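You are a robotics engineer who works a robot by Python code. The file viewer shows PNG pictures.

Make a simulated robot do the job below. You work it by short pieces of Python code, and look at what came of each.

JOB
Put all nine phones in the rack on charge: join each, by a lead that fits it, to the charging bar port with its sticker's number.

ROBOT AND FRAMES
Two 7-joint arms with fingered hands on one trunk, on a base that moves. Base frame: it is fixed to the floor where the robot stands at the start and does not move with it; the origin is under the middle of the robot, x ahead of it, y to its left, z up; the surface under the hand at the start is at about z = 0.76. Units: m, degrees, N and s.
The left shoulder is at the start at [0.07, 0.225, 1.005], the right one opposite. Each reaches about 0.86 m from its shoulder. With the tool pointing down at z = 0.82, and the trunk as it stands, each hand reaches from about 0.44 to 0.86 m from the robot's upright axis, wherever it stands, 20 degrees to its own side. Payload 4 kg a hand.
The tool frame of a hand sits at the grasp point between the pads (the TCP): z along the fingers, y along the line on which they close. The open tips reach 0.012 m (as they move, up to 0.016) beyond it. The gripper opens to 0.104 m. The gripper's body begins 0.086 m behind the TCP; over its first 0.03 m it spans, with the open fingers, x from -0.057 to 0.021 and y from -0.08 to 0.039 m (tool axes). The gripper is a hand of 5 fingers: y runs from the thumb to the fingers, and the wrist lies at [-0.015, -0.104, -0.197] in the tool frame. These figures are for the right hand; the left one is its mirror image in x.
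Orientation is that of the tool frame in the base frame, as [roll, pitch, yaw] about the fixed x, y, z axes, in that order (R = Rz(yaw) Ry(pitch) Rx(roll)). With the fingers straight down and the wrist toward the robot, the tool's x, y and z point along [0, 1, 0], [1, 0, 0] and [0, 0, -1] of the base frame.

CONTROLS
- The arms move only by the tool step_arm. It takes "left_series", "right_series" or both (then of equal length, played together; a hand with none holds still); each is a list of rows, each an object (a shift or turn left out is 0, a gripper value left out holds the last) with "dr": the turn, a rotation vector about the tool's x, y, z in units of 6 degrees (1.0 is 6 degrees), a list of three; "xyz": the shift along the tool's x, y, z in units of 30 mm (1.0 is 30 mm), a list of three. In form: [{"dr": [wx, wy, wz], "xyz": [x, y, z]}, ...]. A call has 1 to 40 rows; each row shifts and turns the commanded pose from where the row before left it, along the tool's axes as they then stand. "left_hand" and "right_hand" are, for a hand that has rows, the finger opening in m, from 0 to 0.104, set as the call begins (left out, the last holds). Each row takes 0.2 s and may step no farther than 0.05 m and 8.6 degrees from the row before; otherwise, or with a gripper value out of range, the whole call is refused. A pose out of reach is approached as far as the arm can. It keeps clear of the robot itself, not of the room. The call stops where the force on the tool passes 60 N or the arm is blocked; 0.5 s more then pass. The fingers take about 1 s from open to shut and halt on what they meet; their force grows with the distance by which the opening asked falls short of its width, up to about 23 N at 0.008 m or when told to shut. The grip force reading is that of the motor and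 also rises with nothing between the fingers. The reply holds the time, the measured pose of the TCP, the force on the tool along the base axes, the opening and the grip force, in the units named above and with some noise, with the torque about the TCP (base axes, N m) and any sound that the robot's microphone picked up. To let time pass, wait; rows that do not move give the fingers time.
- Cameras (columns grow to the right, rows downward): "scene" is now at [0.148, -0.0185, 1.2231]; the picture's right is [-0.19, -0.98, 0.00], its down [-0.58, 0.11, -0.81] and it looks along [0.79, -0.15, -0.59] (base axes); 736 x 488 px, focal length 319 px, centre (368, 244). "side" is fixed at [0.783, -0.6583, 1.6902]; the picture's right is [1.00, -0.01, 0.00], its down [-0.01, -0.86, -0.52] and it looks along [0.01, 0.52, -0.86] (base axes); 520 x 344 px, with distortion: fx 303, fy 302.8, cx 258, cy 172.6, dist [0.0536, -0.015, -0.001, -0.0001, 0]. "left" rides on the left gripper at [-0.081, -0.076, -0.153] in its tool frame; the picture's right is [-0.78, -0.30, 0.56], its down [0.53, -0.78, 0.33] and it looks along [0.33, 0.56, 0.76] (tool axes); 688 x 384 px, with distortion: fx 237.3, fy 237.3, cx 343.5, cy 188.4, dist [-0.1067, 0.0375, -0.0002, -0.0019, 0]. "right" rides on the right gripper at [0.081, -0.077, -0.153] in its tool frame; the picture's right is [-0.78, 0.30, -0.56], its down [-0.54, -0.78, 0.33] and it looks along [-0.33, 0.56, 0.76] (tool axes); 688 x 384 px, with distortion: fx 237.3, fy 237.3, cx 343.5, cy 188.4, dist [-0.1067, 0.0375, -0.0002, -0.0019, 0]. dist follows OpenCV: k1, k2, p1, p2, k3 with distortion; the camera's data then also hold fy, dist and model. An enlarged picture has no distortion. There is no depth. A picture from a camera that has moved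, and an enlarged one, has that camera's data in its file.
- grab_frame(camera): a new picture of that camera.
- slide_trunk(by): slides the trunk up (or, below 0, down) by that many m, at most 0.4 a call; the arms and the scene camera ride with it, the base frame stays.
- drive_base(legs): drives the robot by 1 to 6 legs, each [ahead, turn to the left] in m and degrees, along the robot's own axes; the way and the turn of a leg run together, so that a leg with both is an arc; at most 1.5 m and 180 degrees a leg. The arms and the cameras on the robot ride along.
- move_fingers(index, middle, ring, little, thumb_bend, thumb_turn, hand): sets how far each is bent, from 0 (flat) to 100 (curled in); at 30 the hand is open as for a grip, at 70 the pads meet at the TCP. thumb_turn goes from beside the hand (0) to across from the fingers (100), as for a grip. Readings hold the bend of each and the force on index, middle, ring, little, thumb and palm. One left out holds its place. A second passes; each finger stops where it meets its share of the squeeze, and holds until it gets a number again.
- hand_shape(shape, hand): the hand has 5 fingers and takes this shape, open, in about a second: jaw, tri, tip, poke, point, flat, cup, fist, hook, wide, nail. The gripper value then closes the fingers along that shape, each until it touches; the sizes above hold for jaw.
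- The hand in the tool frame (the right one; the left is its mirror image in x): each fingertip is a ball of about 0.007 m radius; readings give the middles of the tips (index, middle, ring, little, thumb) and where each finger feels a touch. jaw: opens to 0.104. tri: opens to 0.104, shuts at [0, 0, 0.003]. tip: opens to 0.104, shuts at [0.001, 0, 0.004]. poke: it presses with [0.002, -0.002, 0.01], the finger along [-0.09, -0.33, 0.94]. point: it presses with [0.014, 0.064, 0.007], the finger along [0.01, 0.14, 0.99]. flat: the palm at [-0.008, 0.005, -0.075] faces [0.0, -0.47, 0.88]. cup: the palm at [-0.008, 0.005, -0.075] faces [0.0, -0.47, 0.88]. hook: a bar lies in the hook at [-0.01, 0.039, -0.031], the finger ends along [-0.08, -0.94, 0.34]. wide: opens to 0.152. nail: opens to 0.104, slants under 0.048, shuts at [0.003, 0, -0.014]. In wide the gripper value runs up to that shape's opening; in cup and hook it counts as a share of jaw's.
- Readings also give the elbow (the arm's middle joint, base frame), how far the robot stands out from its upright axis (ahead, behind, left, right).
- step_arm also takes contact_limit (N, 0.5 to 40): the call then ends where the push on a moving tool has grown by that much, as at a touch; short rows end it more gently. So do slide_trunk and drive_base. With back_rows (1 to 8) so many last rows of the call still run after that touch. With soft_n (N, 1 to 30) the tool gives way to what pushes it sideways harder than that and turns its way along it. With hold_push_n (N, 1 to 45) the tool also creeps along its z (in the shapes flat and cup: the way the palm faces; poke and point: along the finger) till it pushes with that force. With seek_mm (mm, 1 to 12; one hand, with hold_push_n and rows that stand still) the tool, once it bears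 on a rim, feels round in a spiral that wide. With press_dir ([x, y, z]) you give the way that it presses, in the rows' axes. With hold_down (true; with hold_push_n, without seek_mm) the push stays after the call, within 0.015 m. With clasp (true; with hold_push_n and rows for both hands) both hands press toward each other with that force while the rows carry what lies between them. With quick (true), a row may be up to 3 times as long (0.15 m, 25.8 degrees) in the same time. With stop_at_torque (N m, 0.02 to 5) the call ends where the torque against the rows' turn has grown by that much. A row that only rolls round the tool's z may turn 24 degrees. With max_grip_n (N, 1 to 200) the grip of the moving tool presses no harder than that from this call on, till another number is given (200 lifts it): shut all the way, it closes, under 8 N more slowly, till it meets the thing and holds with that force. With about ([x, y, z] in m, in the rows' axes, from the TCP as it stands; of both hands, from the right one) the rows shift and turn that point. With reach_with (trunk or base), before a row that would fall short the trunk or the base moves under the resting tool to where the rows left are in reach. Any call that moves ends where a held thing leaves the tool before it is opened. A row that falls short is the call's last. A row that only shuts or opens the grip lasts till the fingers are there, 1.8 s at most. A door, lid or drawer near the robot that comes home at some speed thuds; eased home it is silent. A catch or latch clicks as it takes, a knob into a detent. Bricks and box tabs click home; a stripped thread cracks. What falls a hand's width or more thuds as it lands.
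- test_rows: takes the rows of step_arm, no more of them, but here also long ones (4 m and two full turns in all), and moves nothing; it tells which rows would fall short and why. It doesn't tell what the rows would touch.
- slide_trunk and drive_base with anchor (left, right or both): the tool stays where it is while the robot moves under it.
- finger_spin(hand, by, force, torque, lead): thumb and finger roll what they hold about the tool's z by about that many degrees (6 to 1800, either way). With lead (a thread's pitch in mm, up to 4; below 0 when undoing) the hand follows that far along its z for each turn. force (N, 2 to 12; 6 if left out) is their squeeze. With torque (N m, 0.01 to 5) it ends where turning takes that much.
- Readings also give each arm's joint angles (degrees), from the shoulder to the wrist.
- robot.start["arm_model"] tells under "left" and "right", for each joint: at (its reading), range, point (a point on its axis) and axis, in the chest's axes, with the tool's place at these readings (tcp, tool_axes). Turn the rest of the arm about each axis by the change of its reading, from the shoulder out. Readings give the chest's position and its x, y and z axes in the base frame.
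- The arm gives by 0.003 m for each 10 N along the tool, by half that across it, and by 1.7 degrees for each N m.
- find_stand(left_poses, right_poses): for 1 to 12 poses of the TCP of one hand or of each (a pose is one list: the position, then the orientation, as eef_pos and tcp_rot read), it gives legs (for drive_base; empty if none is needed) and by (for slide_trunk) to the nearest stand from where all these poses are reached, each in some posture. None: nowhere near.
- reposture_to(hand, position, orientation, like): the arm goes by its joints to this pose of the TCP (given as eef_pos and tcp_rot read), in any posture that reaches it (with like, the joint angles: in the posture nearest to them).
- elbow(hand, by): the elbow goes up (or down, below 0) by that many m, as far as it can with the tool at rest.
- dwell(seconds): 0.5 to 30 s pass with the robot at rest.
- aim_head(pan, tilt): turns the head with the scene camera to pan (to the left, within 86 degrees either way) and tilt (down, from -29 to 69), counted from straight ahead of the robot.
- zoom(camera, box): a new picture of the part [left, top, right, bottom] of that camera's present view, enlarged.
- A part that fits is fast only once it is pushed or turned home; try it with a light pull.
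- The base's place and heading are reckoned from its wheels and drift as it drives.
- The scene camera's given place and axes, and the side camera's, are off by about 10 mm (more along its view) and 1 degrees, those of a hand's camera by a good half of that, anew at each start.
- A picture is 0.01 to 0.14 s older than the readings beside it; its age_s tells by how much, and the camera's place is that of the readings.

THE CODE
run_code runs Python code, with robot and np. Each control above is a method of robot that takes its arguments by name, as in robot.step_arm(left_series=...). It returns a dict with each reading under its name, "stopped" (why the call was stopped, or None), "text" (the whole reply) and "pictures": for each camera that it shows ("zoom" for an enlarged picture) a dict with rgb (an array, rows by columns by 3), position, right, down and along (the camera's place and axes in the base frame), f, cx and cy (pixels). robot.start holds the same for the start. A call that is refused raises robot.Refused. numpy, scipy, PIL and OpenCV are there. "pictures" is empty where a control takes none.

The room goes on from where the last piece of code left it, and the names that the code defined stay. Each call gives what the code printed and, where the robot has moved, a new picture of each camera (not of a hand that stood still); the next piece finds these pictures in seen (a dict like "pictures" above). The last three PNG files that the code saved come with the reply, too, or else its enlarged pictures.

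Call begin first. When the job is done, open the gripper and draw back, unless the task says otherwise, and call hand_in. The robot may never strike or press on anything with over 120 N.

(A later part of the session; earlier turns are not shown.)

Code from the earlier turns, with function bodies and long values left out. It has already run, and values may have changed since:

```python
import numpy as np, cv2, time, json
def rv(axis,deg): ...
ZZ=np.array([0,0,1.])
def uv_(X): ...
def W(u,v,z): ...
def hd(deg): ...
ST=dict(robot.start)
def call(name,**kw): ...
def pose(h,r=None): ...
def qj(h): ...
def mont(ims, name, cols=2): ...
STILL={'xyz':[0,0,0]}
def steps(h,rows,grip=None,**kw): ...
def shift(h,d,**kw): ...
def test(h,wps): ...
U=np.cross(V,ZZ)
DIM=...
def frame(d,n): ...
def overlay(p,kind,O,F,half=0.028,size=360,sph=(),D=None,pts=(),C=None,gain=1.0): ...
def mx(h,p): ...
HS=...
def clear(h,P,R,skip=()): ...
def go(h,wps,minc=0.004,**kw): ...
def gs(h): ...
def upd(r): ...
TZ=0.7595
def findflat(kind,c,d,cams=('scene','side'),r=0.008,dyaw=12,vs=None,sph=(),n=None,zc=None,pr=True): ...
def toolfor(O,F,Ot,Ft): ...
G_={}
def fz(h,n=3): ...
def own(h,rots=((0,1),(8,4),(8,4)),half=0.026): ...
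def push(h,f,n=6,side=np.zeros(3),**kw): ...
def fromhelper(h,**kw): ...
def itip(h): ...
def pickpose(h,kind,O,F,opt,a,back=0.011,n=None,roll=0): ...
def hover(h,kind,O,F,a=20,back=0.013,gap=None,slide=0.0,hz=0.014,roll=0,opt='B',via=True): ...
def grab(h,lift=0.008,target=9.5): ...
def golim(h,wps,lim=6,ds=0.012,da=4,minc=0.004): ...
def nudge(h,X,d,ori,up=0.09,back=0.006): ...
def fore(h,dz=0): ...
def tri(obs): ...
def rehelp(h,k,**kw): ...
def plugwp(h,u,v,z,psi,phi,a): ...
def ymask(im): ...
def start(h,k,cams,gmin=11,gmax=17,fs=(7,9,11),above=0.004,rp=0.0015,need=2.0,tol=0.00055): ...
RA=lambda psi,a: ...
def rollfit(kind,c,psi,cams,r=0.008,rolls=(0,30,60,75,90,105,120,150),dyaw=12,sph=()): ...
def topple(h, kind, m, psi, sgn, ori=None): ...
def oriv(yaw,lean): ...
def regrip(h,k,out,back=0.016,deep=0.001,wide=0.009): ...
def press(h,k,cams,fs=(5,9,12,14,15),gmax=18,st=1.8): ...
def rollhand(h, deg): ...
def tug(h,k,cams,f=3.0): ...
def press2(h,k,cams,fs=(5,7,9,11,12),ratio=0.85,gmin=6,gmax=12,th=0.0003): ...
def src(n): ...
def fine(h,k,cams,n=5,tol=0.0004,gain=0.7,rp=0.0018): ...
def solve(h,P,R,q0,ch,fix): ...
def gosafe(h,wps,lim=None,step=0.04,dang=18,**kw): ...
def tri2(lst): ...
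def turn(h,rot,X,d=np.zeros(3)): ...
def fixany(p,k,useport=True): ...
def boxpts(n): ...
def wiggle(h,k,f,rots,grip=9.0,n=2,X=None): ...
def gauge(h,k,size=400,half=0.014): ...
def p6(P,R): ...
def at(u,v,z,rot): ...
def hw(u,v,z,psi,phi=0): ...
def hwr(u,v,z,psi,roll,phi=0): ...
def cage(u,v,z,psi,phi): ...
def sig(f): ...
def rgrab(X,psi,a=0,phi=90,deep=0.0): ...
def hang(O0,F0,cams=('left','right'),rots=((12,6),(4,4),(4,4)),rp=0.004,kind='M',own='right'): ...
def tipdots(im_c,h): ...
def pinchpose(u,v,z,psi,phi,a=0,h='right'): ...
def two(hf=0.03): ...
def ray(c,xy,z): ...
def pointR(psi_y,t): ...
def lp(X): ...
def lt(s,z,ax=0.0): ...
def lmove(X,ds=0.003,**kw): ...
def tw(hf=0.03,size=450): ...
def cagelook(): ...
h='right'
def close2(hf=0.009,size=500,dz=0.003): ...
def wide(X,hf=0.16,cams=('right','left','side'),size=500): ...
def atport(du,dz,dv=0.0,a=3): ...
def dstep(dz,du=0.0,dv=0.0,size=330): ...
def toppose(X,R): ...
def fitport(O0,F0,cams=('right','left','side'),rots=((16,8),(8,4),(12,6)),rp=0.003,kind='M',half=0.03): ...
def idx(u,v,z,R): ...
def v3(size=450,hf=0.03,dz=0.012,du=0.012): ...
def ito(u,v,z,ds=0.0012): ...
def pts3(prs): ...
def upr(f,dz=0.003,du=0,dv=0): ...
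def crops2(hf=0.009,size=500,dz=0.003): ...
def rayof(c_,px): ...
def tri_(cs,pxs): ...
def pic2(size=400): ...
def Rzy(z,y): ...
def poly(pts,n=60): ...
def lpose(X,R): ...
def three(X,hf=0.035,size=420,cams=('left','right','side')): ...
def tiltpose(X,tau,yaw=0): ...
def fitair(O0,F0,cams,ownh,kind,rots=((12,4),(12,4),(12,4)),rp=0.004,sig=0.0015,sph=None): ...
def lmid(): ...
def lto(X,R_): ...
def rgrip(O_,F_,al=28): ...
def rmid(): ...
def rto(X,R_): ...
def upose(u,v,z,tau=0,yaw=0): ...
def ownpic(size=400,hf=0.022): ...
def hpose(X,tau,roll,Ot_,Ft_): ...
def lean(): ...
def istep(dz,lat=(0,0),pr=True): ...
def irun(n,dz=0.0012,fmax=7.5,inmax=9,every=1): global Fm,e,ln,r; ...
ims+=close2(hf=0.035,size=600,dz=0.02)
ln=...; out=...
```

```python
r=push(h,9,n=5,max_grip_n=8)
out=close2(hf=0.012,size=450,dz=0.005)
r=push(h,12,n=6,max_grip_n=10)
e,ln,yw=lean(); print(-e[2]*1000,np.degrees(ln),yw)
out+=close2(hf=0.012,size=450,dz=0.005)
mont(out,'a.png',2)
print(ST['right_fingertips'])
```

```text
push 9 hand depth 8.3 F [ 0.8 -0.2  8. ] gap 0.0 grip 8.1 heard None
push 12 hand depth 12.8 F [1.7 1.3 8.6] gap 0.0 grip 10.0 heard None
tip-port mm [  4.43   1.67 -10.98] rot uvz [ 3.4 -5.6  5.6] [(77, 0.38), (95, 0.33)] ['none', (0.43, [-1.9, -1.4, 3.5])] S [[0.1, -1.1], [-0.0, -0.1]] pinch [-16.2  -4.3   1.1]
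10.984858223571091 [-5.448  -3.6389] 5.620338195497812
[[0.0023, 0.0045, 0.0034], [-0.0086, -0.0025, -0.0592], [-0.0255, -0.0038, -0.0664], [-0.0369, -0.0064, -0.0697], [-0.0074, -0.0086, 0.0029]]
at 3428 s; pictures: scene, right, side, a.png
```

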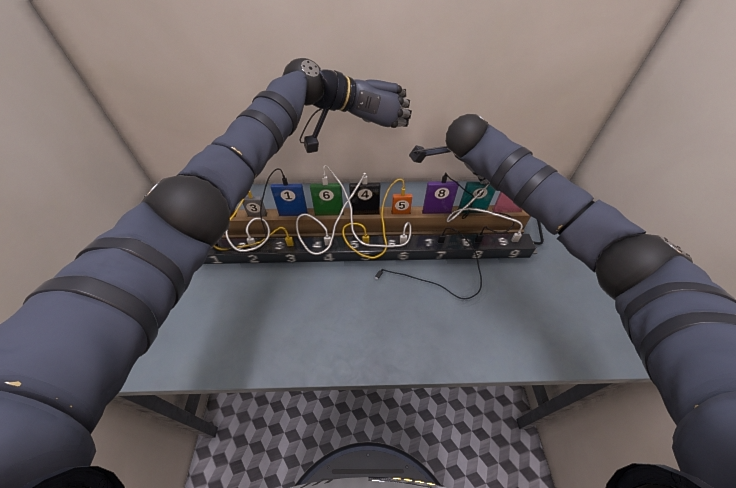

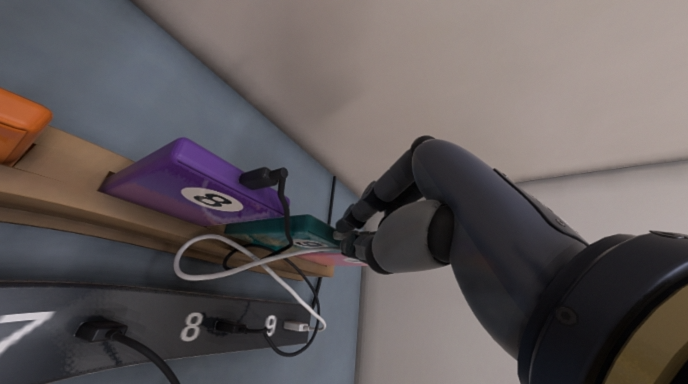

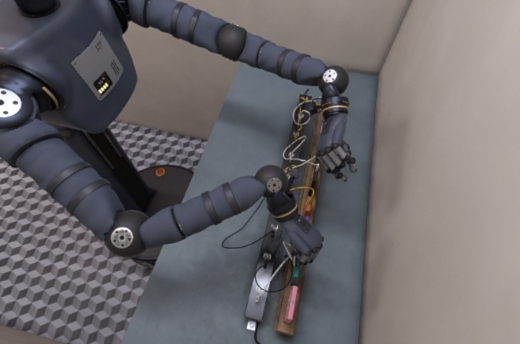

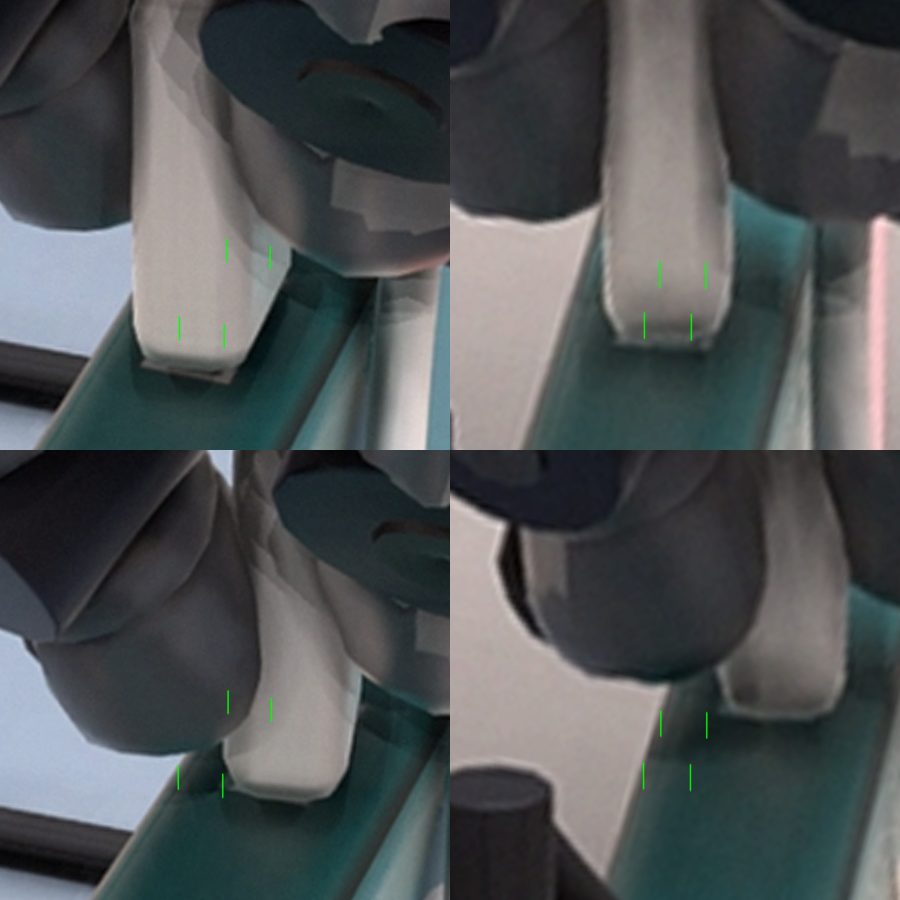

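```python
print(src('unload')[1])
shift(h,W(0,0,0.002),ds=0.0007); r=steps(h,[STILL]*3); print(np.round(uv_(r['right_mean force']),1))
shift(h,W(0,0,0.0012),ds=0.0007); r=steps(h,[STILL]*3); print(np.round(uv_(r['right_mean force']),1))
r=steps(h,[STILL]*5,right_hand=0.024); print(np.round(uv_(r['right_mean force']),1),r.get('heard'),ST['right_finger forces'])
out=close2(hf=0.012,size=450,dz=0.005)+close2(hf=0.04,size=450,dz=0.015)
mont(out,'a.png',2)
```

```text
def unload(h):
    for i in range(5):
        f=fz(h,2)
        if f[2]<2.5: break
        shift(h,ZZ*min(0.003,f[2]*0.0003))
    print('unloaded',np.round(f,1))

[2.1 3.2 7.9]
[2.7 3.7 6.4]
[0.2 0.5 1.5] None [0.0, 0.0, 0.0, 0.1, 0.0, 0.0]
at 3434 s; pictures: scene, right, side, a.png
```

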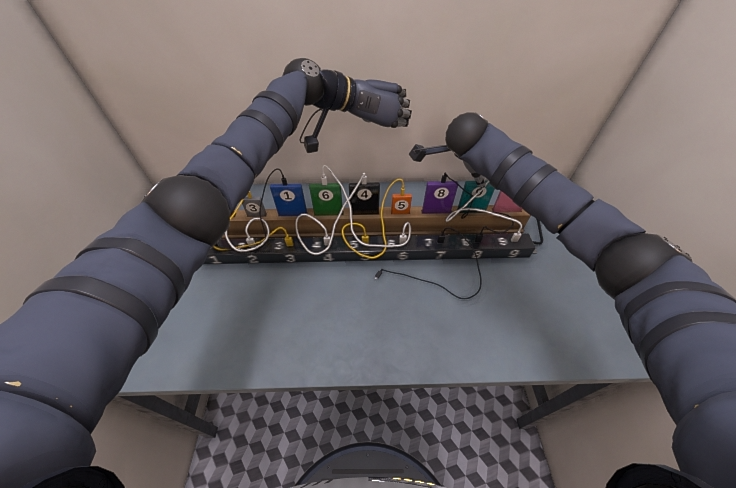

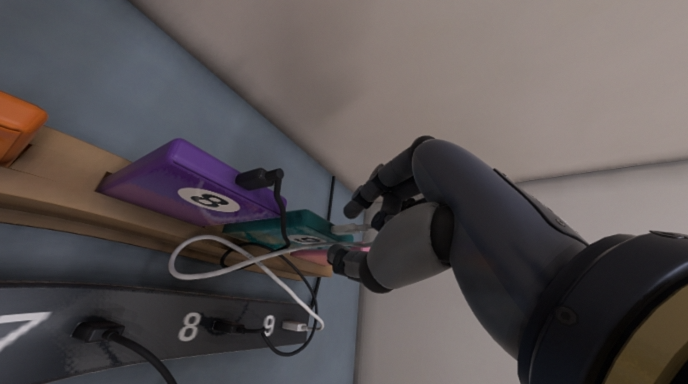

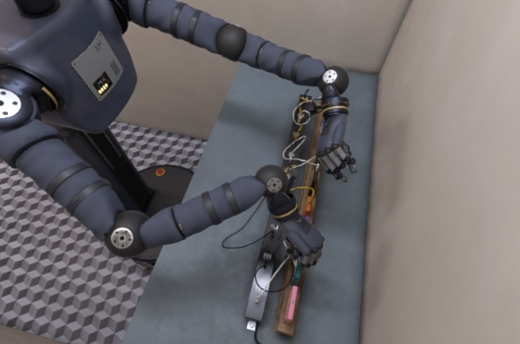

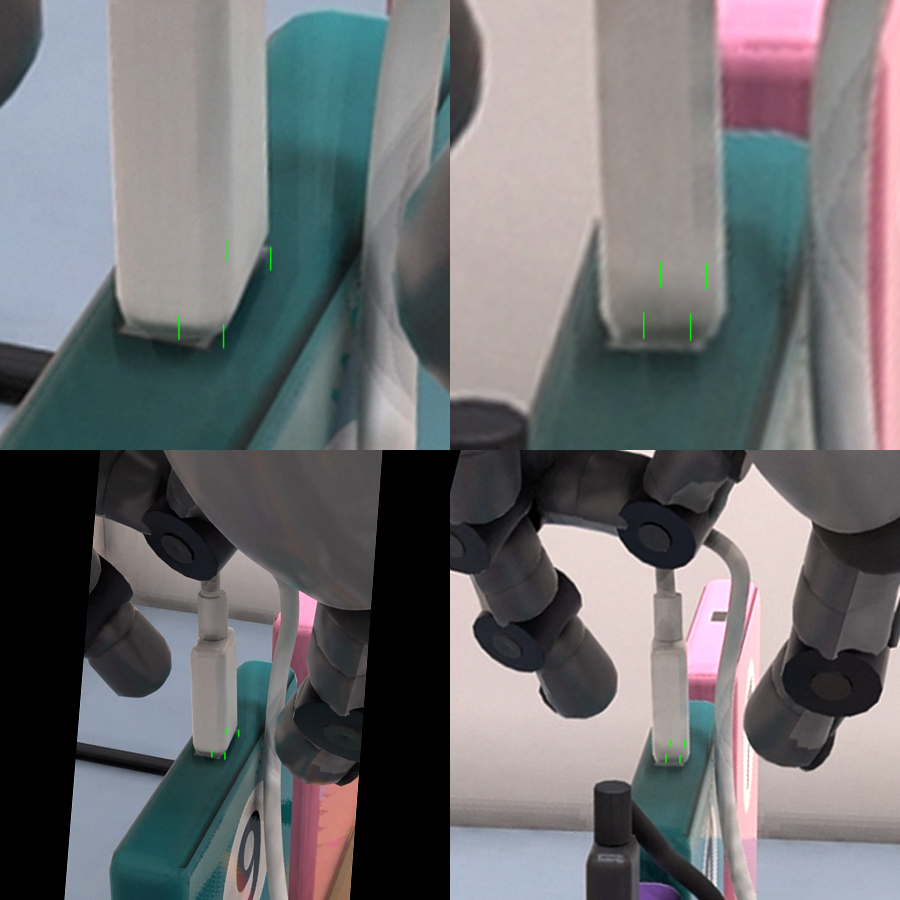

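```python
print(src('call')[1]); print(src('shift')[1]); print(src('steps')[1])
shift(h,W(0,0.002,0.012),ds=0.003); print(np.round(uv_(fz(h,2)),1))
shift(h,W(0,0.004,0.03),ds=0.006); print(np.round(uv_(fz(h,2)),1))
out=close2(hf=0.012,size=450,dz=0.005)+close2(hf=0.05,size=450,dz=0.025)
mont(out,'a.png',2)
```

```text
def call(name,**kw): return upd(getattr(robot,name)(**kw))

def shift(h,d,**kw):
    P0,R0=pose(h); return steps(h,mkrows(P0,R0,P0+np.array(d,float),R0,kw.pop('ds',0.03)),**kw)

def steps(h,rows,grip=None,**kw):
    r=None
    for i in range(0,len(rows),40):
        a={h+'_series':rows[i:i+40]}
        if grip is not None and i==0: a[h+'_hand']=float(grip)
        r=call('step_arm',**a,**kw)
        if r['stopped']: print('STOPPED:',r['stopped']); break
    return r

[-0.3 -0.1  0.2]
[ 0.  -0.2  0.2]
at 3438 s; pictures: scene, right, side, a.png
```

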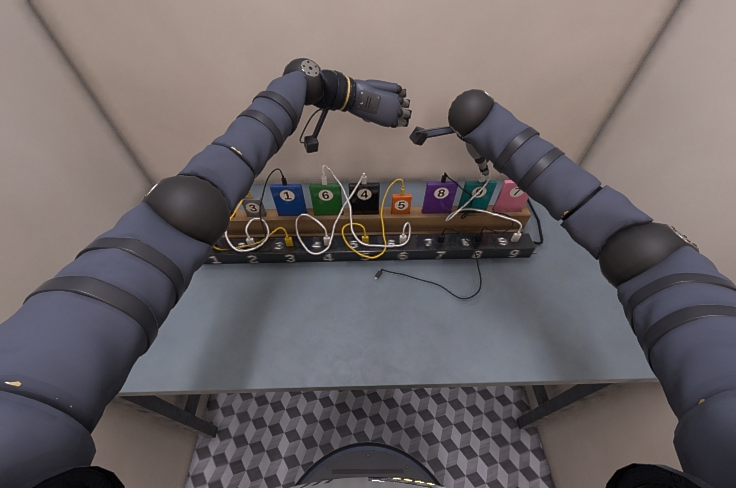

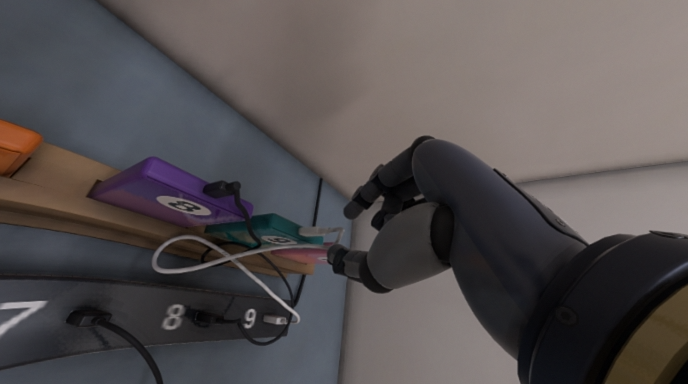

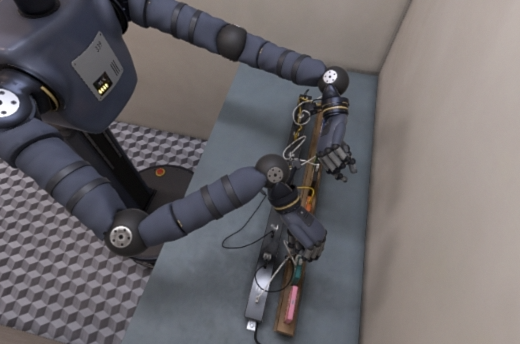

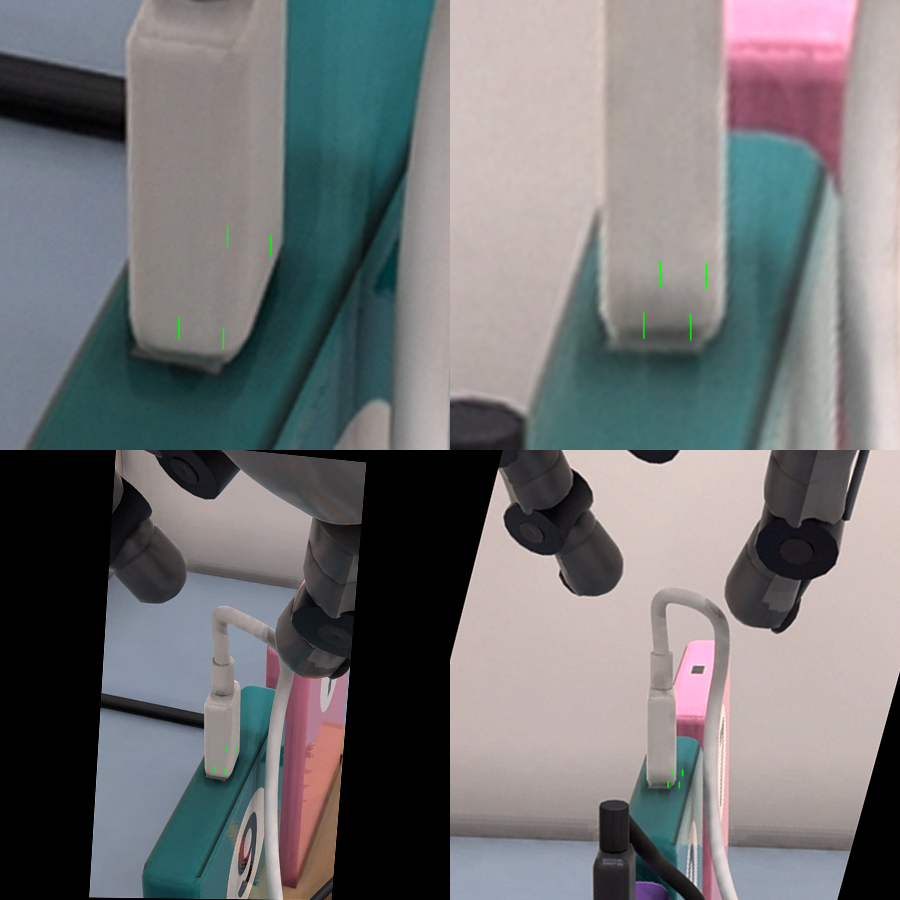

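```python
HEARD=[]
_upd0=upd
def upd(r):
    if r.get('heard'): HEARD.append((round(r.get('time_s',0),1),r['heard']))
    return _upd0(r)
print('left',uv_(pose('left')[0]),np.round(qj('left')))
P,R=pose('right'); p=uv_(P)
gosafe('right',[(W(p[0],p[1],1.04),R),(W(0.86,-0.27,1.07),R),(W(0.78,-0.30,1.05),R)])
fromhelper('left',v=0.16,z=1.0)
print('left',uv_(pose('left')[0]),np.round(qj('left')))
X=W(0.824,0.019,TZ+0.003)
O7,F7,vs=findflat('M',X,hd(153),cams=('scene','side','left'),r=0.006)
mont([overlay(p,'M',O7,F7,0.04,450,gain=1.4) for p in vs],'a.png',3)
```

```text
left [ 1.0437 -0.0243  1.0454] [  74.    1.  -48.   34.  102.  -57. -133.]
wp [ 0.9762 -0.2193  1.0396] elbow [ 0.6369 -0.2968  1.1176] [ 71.  24. -55.  75.  17. -96.  34.] (0.1461, 'pip_i', 'ph9')
wp [ 0.8593 -0.27    1.0701] elbow [ 0.5782 -0.3881  1.109 ] [  66.   42.  -50.  106.   25. -110.   38.] (0.13, 'forearm0.0', 'wallR')
wp [ 0.7795 -0.299   1.0498] elbow [ 0.5128 -0.4364  1.1007] [  56.   55.  -45.  124.   29. -112.   43.] (0.0807, 'forearm0.0', 'wallR')
left [0.7593 0.1626 1.0013] [  45.   34.  -41.  129.   37. -102.   62.]
M score 0.59 mid [0.8243 0.0176 0.7628] hd 147.0 [(151, 0.51), (145, 0.9), (150, 0.51)]
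at 3452 s; pictures: scene, right, left, side, a.png
```

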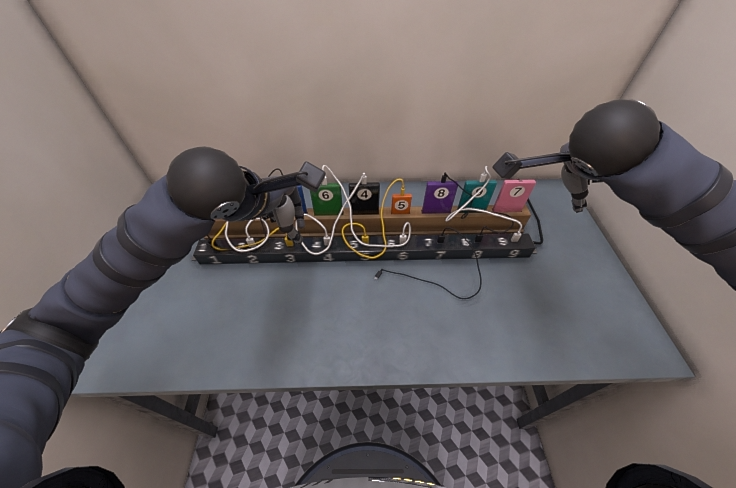

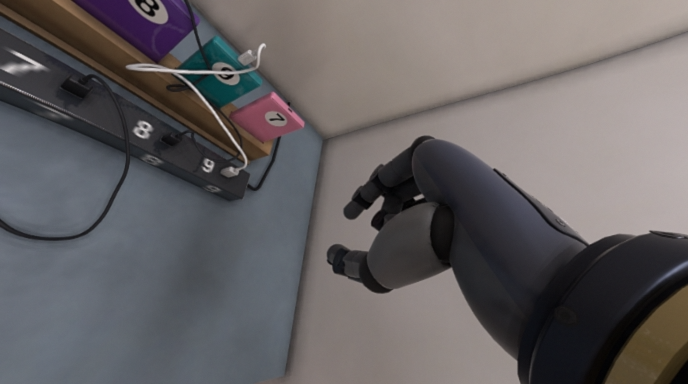

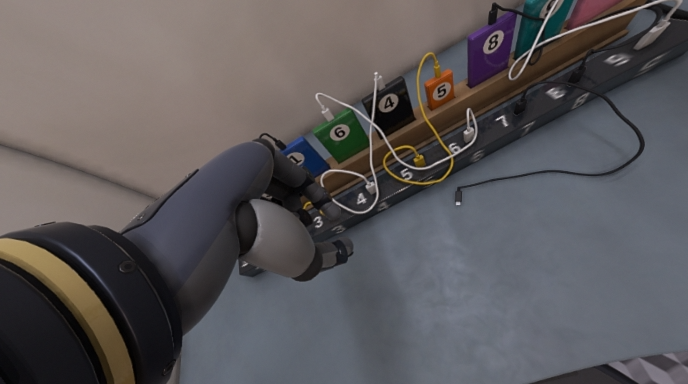

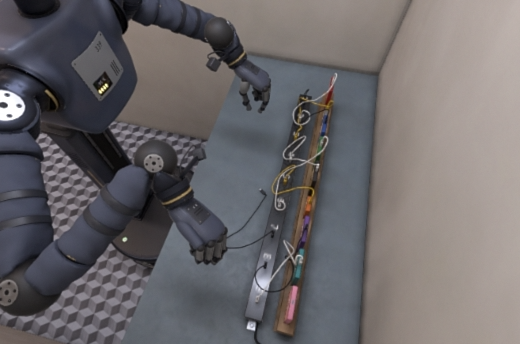

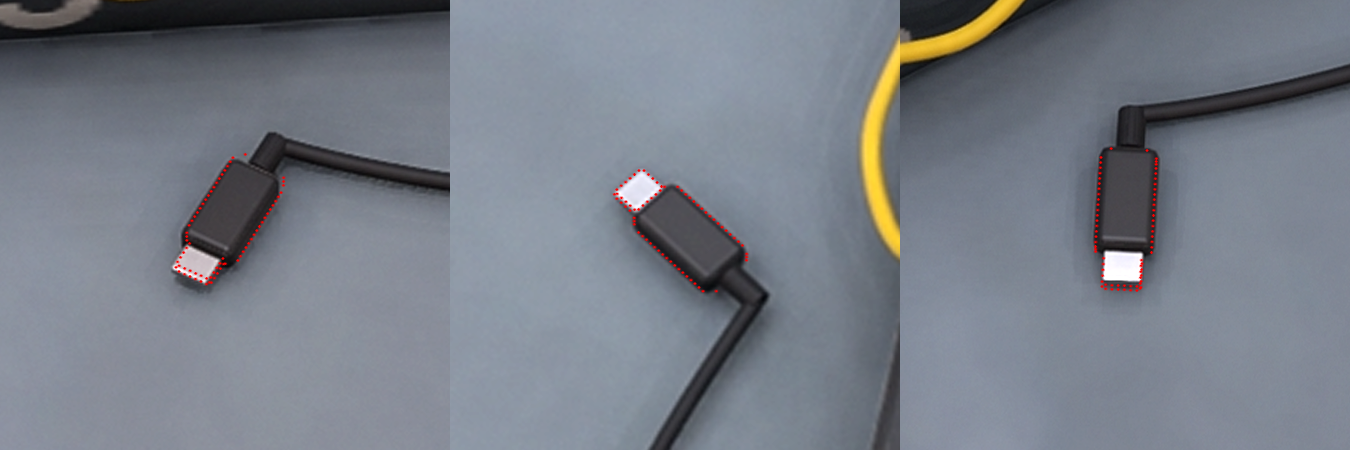

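```python
call('hand_shape',shape='nail',hand='left'); steps('left',[STILL]*3,grip=0.018)
Pp,Rp=pickpose('left','M',O7,F7,'A',0,0.004)
print('clear',clear('left',Pp,Rp))
print(test('left',[(Pp+ZZ*0.1,Rp),(Pp,Rp)])[:300])
Otl=Rp.T@(O7-Pp); Ftl=Rp.T@F7
def hoF(psi,roll,pitch=0):
    F_=frame(hd(psi),ZZ); F_=rv(F_[:,1],pitch)@F_
    return rv(F_[:,0],roll)@F_
for psi,roll in [(90,-30),(90,-45),(90,-60),(70,-45),(110,-45),(70,-60)]:
    Fh=hoF(psi,roll); Oh=W(0.79,-0.05,0.96)
    if uv_(Fh[:,2])[0]>0: Fh=hoF(psi,-roll)
    Pl,Rl=toolfor(Oh,Fh,Otl,Ftl)
    Rr=rgrip(Oh,Fh,28); Pr=Oh-Fh[:,0]*0.0145-Rr@np.array([0.001,0,0.004])
    tl=test('left',[(Pp+ZZ*0.1,Rp),(Pl,Rl)]); tr=test('right',[(Pr-Rr[:,2]*0.05,Rr),(Pr,Rr)])
    dmin=min((np.linalg.norm(Pl+Rl@mx('left',a[0])-Pr-Rr@np.array(b[0]))-a[1]-b[1],ka,kb) for ka,a in HS.items() for kb,b in HS.items())
    print(psi,roll,'n',np.round(uv_(Fh[:,2]),2),'| L',tl[:110],'| R',tr[:110],'|',round(dmin[0],3),dmin[1:],clear('left',Pl,Rl),clear('right',Pr,Rr))
```

```text
clear (0.015, 'pip_m', 'table')
every row is in reach
left fingertips at the last pose, as now bent (base frame): [[0.812, -0.171, 0.766], [0.789, -0.176, 0.799], [0.776, -0.166, 0.807], [0.768, -0.159, 0.814], [0.787, -0.193, 0.767]]
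90 -30 n [-0.5   0.    0.87] | L every row is in reach
left fingertips at the last pose, as now bent (base frame): [[0.765, -0.25, 0.971], [0.7 | R every row is in reach
right fingertips at the last pose, as now bent (base frame): [[0.758, -0.258, 0.943], [0 | 0.028 ('kn_i', 'thenar') (0.1753, 'pip_i', 'ph8') (0.1224, 'kn_i', 'ph8')
90 -45 n [-0.71  0.    0.71] | L every row is in reach
left fingertips at the last pose, as now bent (base frame): [[0.762, -0.249, 0.974], [0. | R every row is in reach
right fingertips at the last pose, as now bent (base frame): [[0.762, -0.259, 0.946], [0 | 0.028 ('kn_i', 'thenar') (0.1855, 'pip_i', 'ph8') (0.1282, 'kn_i', 'ph8')
90 -60 n [-0.87  0.    0.5 ] | L every row is in reach
left fingertips at the last pose, as now bent (base frame): [[0.758, -0.248, 0.976], [0. | R every row is in reach
right fingertips at the last pose, as now bent (base frame): [[0.765, -0.26, 0.95], [0.7 | 0.028 ('kn_i', 'thenar') (0.1612, 'wrist', 'table') (0.1367, 'pip_i', 'ph8')
70 -45 n [-0.66  0.24  0.71] | L every row is in reach
left fingertips at the last pose, as now bent (base frame): [[0.759, -0.252, 0.974], [0. | R every row is in reach
right fingertips at the last pose, as now bent (base frame): [[0.755, -0.261, 0.946], [0 | 0.028 ('kn_i', 'thenar') (0.1822, 'pip_r', 'ph4') (0.1476, 'pip_m', 'bar')
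110 -45 n [-0.66 -0.24  0.71] | L every row is in reach
left fingertips at the last pose, as now bent (base frame): [[0.764, -0.246, 0.974], [0. | R every row is in reach
right fingertips at the last pose, as now bent (base frame): [[0.768, -0.255, 0.946], [0 | 0.028 ('kn_i', 'thenar') (0.1848, 'pip_i', 'ph8') (0.1088, 'kn_i', 'ph8')
70 -60 n [-0.81  0.3   0.5 ] | L every row is in reach
left fingertips at the last pose, as now bent (base frame): [[0.756, -0.249, 0.976], [0. | R every row is in reach
right fingertips at the last pose, as now bent (base frame): [[0.758, -0.263, 0.95], [0. | 0.028 ('kn_i', 'thenar') (0.161, 'wrist', 'table') (0.1515, 'pip_r', 'bar')
at 3456 s; pictures: scene, side
```

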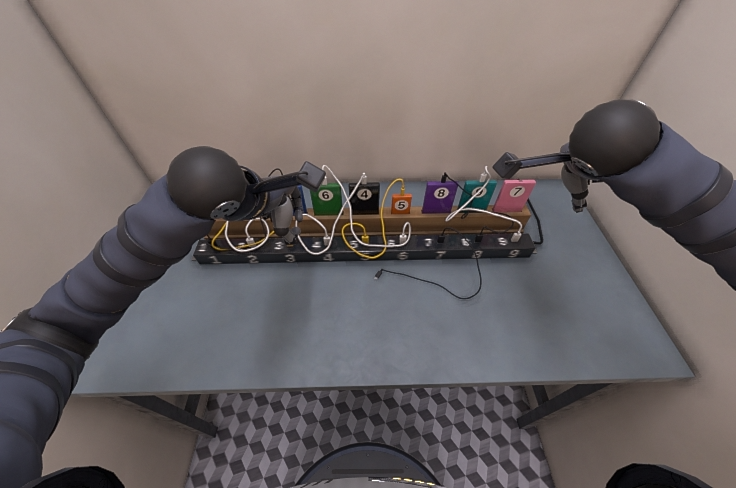

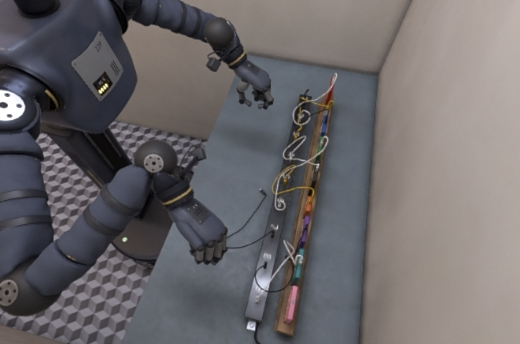

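```python
gosafe('left',[(Pp+ZZ*0.16-U*0.03,Rp),(Pp+ZZ*0.06-U*0.02,Rp)])
ims=three(O7+ZZ*0.03,hf=0.09,size=600,cams=('left','scene','side'))
mont(ims,'a.png',3)
```

```text
wp [0.788  0.0217 0.9127] elbow [0.6697 0.2493 1.1338] [  78.   -1.  -92.   83.   54. -115.  137.] (0.1472, 'pip_i', 'bar')
wp [0.7961 0.022  0.8124] elbow [0.6545 0.2375 1.0826] [  68.   -3.  -98.   73.   45. -105.  136.] (0.0558, 'pip_i', 'bar')
at 3462 s; pictures: scene, left, side, a.png
```

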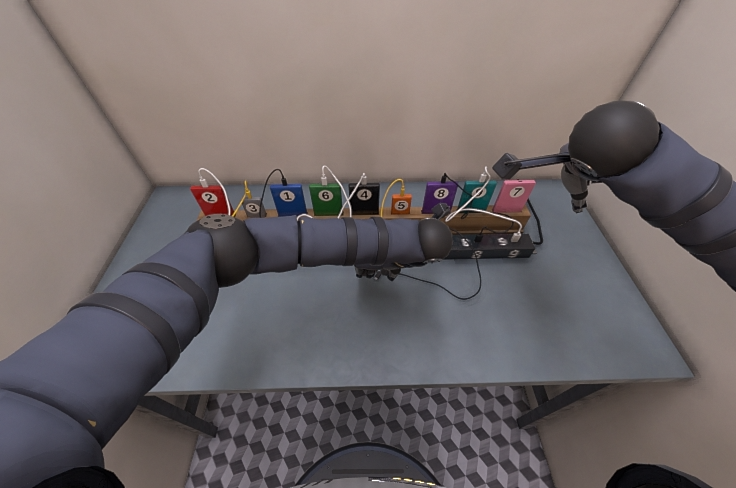

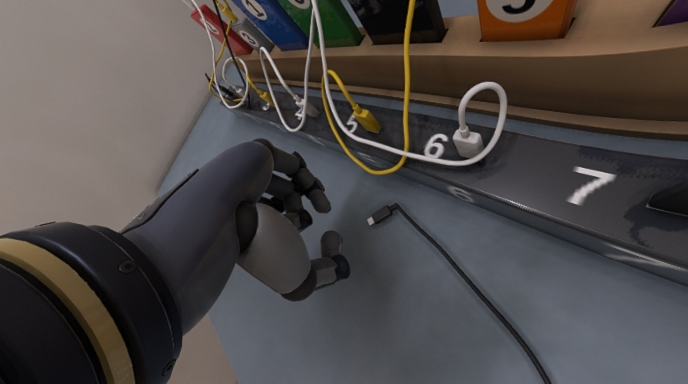

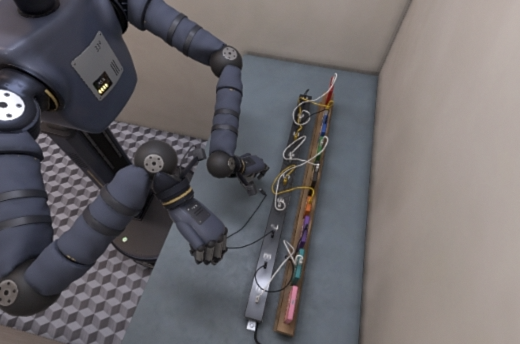

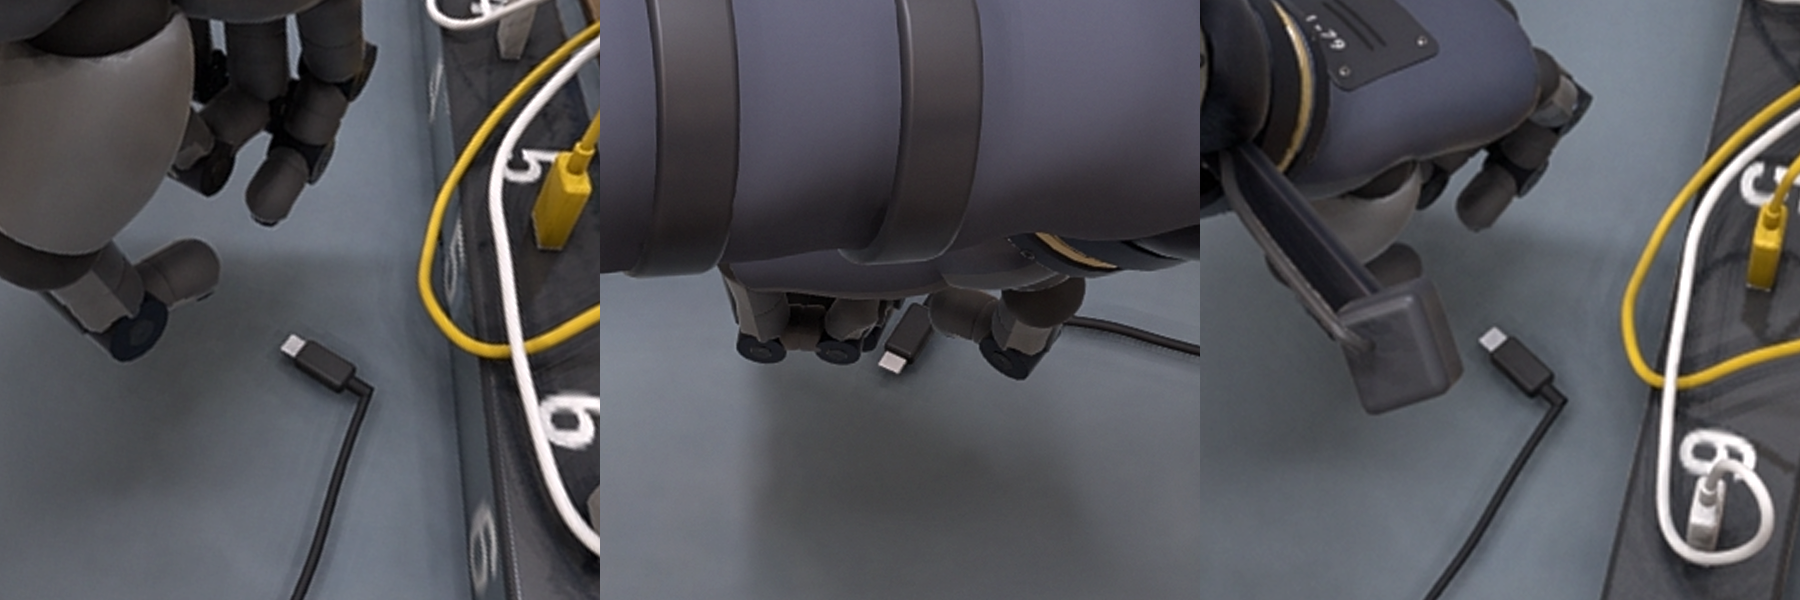

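```python
go('left',[(Pp+ZZ*0.025-U*0.012,Rp)],minc=0.002)
ims=hover('left','M',O7,F7,a=0,back=0.0045,gap=0.018,opt='A',via=False)
ims+=three(O7+ZZ*0.02,hf=0.06,size=400,cams=('left','side'))
mont(ims,'a.png',3)
print(np.round(uv_(fz('left',2)),1))
```

```text
M score 0.48 mid [0.8257 0.0189 0.7625] hd 145.3 [(106, 0.86)]
[-0.1  0.2  0. ]
at 3465 s; pictures: scene, left, side, a.png
```

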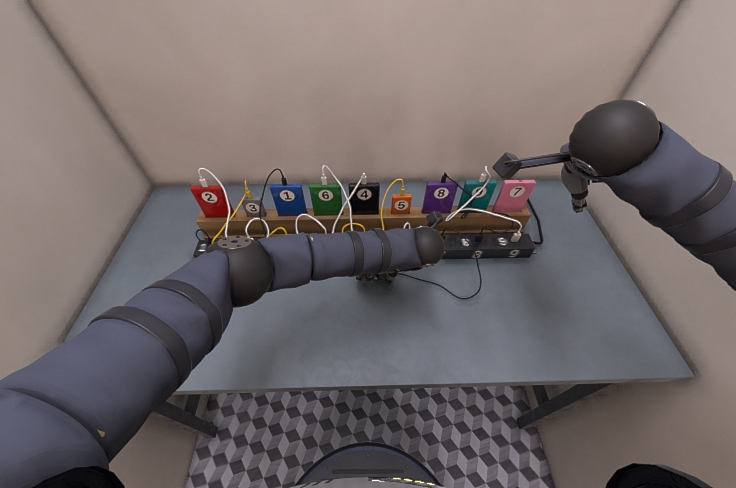

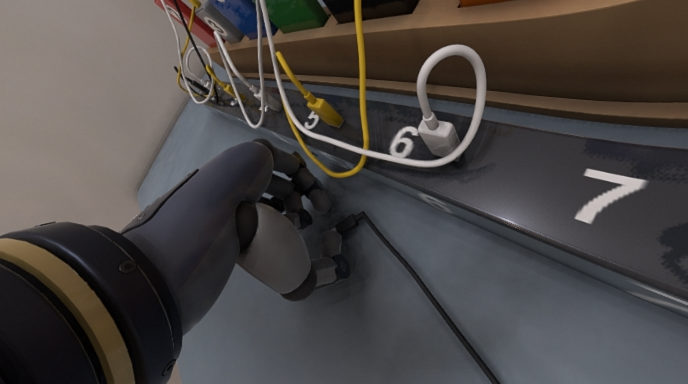

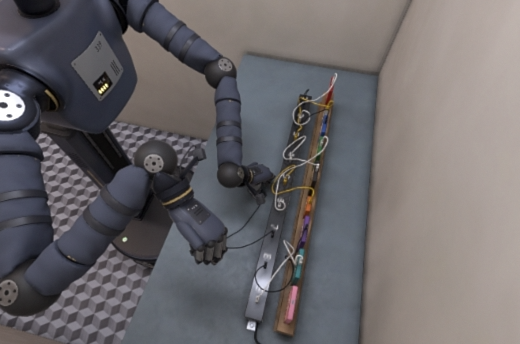

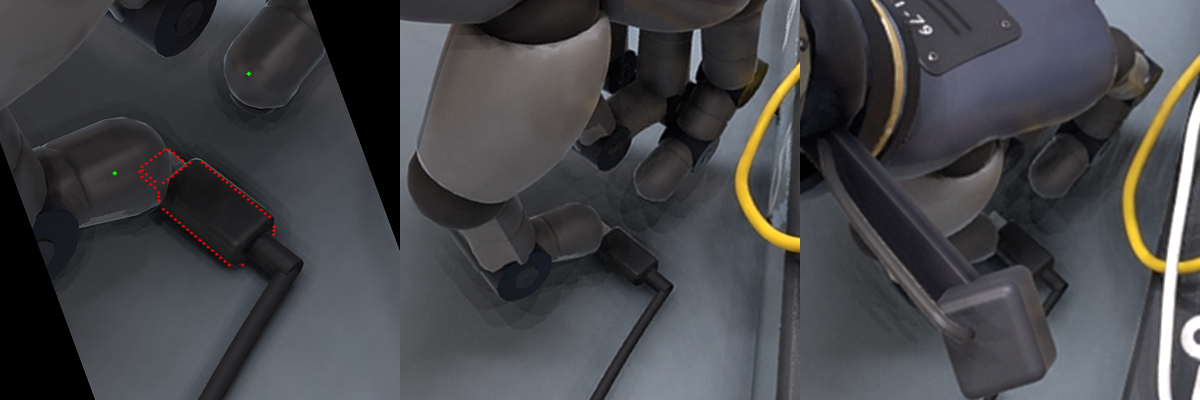

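```python
ims=grab('left',target=4.5)
X=G_['left']['Ow']+ZZ*0.008
ims+=three(X,hf=0.03,size=400,cams=('left','side'))
mont(ims,'a.png',4)
print(ST['left_fingertips'],ST['left_finger forces'],ST['left_grip_force'])
```

```text
touch True tip z [0.767  0.7676] [1.0, 0.0, 0.0, 0.0, 0.0, 0.0] F [0.8, 0.2, 1.0]
gap 0.0077 motor 4.9 ff [6.1, 0.0, 0.1, 0.1, 4.2] tips [-0.0028, 0.0099, -0.014] [-0.0033, -0.0122, -0.016] touch ([-0.0035, 0.0081, -0.0088], [-0.003, -0.0072, -0.0142]) F [0.9, -0.1, 2.0] z 0.7528
gap 0.0075 motor 5.3 ff [3.0, 0.0, 0.0, 0.0, 3.3] tips [-0.0039, 0.0091, -0.014] [-0.0035, -0.012, -0.0148] touch ([-0.0018, 0.0039, -0.011], [-0.0035, -0.0073, -0.0129]) F [-0.2, -0.4, -0.1] z 0.7602
max_grip 5 gap 0.0075 motor 5.3 ff [3.0, 0.0, 0.0, 0.0, 3.3] tips [-0.0039, 0.0091, -0.014] [-0.0035, -0.012, -0.0148] touch ([-0.0018, 0.0039, -0.011], [-0.0035, -0.0073, -0.0129]) F [-0.2, -0.4, -0.1] z 0.7602
own [(85, 0.95)] pinch [-2.5 -0.8  3.5] tilt a 1.5 skew 7.6 roll -0.6
[[-0.0039, 0.0091, -0.014], [0.0076, -0.0024, -0.0578], [0.025, -0.0059, -0.0639], [0.037, -0.0055, -0.0686], [-0.0035, -0.012, -0.0148]] [3.0, 0.0, 0.0, 0.0, 3.3, 0.0] 5.3
at 3471 s; pictures: scene, left, side, a.png
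```

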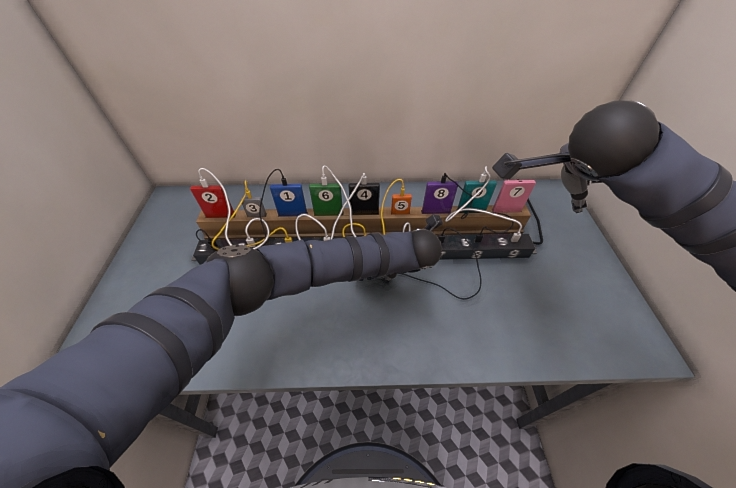

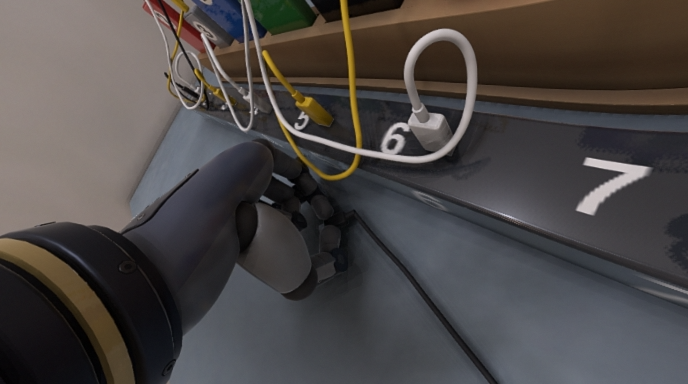

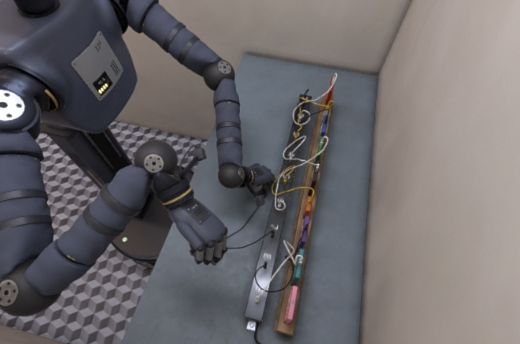

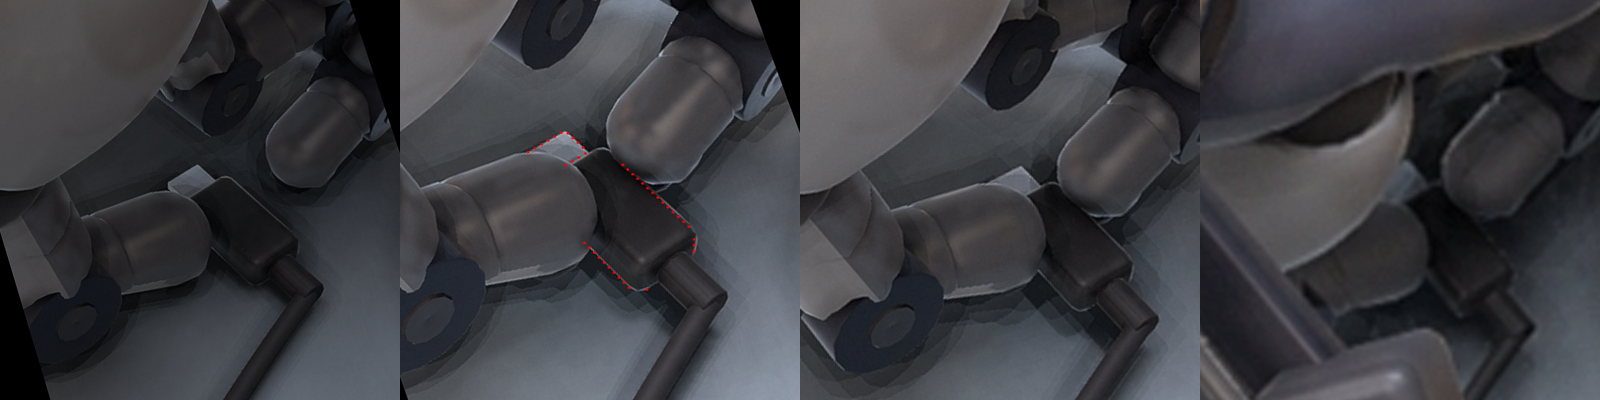

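```python
shift('left',W(-0.015,-0.005,0.015),ds=0.004); gs('left')
ims=own('left',rots=((6,3),(12,4),(8,4)))
shift('left',W(-0.02,-0.03,0.05),ds=0.006); gs('left')
ims+=own('left',rots=((6,3),(12,4),(8,4)))
P,R=pose('left'); X=P+R@G_['left']['Ot']
ims+=three(X,hf=0.03,size=400,cams=('left','side'))
mont(ims,'a.png',4)
```

```text
gap 0.0071 motor 5.3 ff [3.1, 0.1, 0.1, 0.0, 3.0] tips [-0.004, 0.0089, -0.0145] [-0.0035, -0.012, -0.0148] touch ([-0.0024, 0.0044, -0.012], [-0.0032, -0.0069, -0.0126]) F [0.4, -0.1, 0.4] z 0.7745
own [(82, 0.91)] pinch [-2.9 -0.5  3.5] tilt a 6.4 skew 10.1 roll -1.6
gap 0.0071 motor 4.7 ff [3.2, 0.0, 0.1, 0.0, 3.0] tips [-0.004, 0.0089, -0.0145] [-0.0035, -0.012, -0.0148] touch ([-0.0018, 0.0044, -0.0129], [-0.0038, -0.0072, -0.0125]) F [0.0, -0.1, -0.8] z 0.8241
own [(76, 1.0)] pinch [-3.1 -1.9  4.6] tilt a 1.1 skew 7.5 roll 1.5
at 3476 s; pictures: scene, left, side, a.png
```

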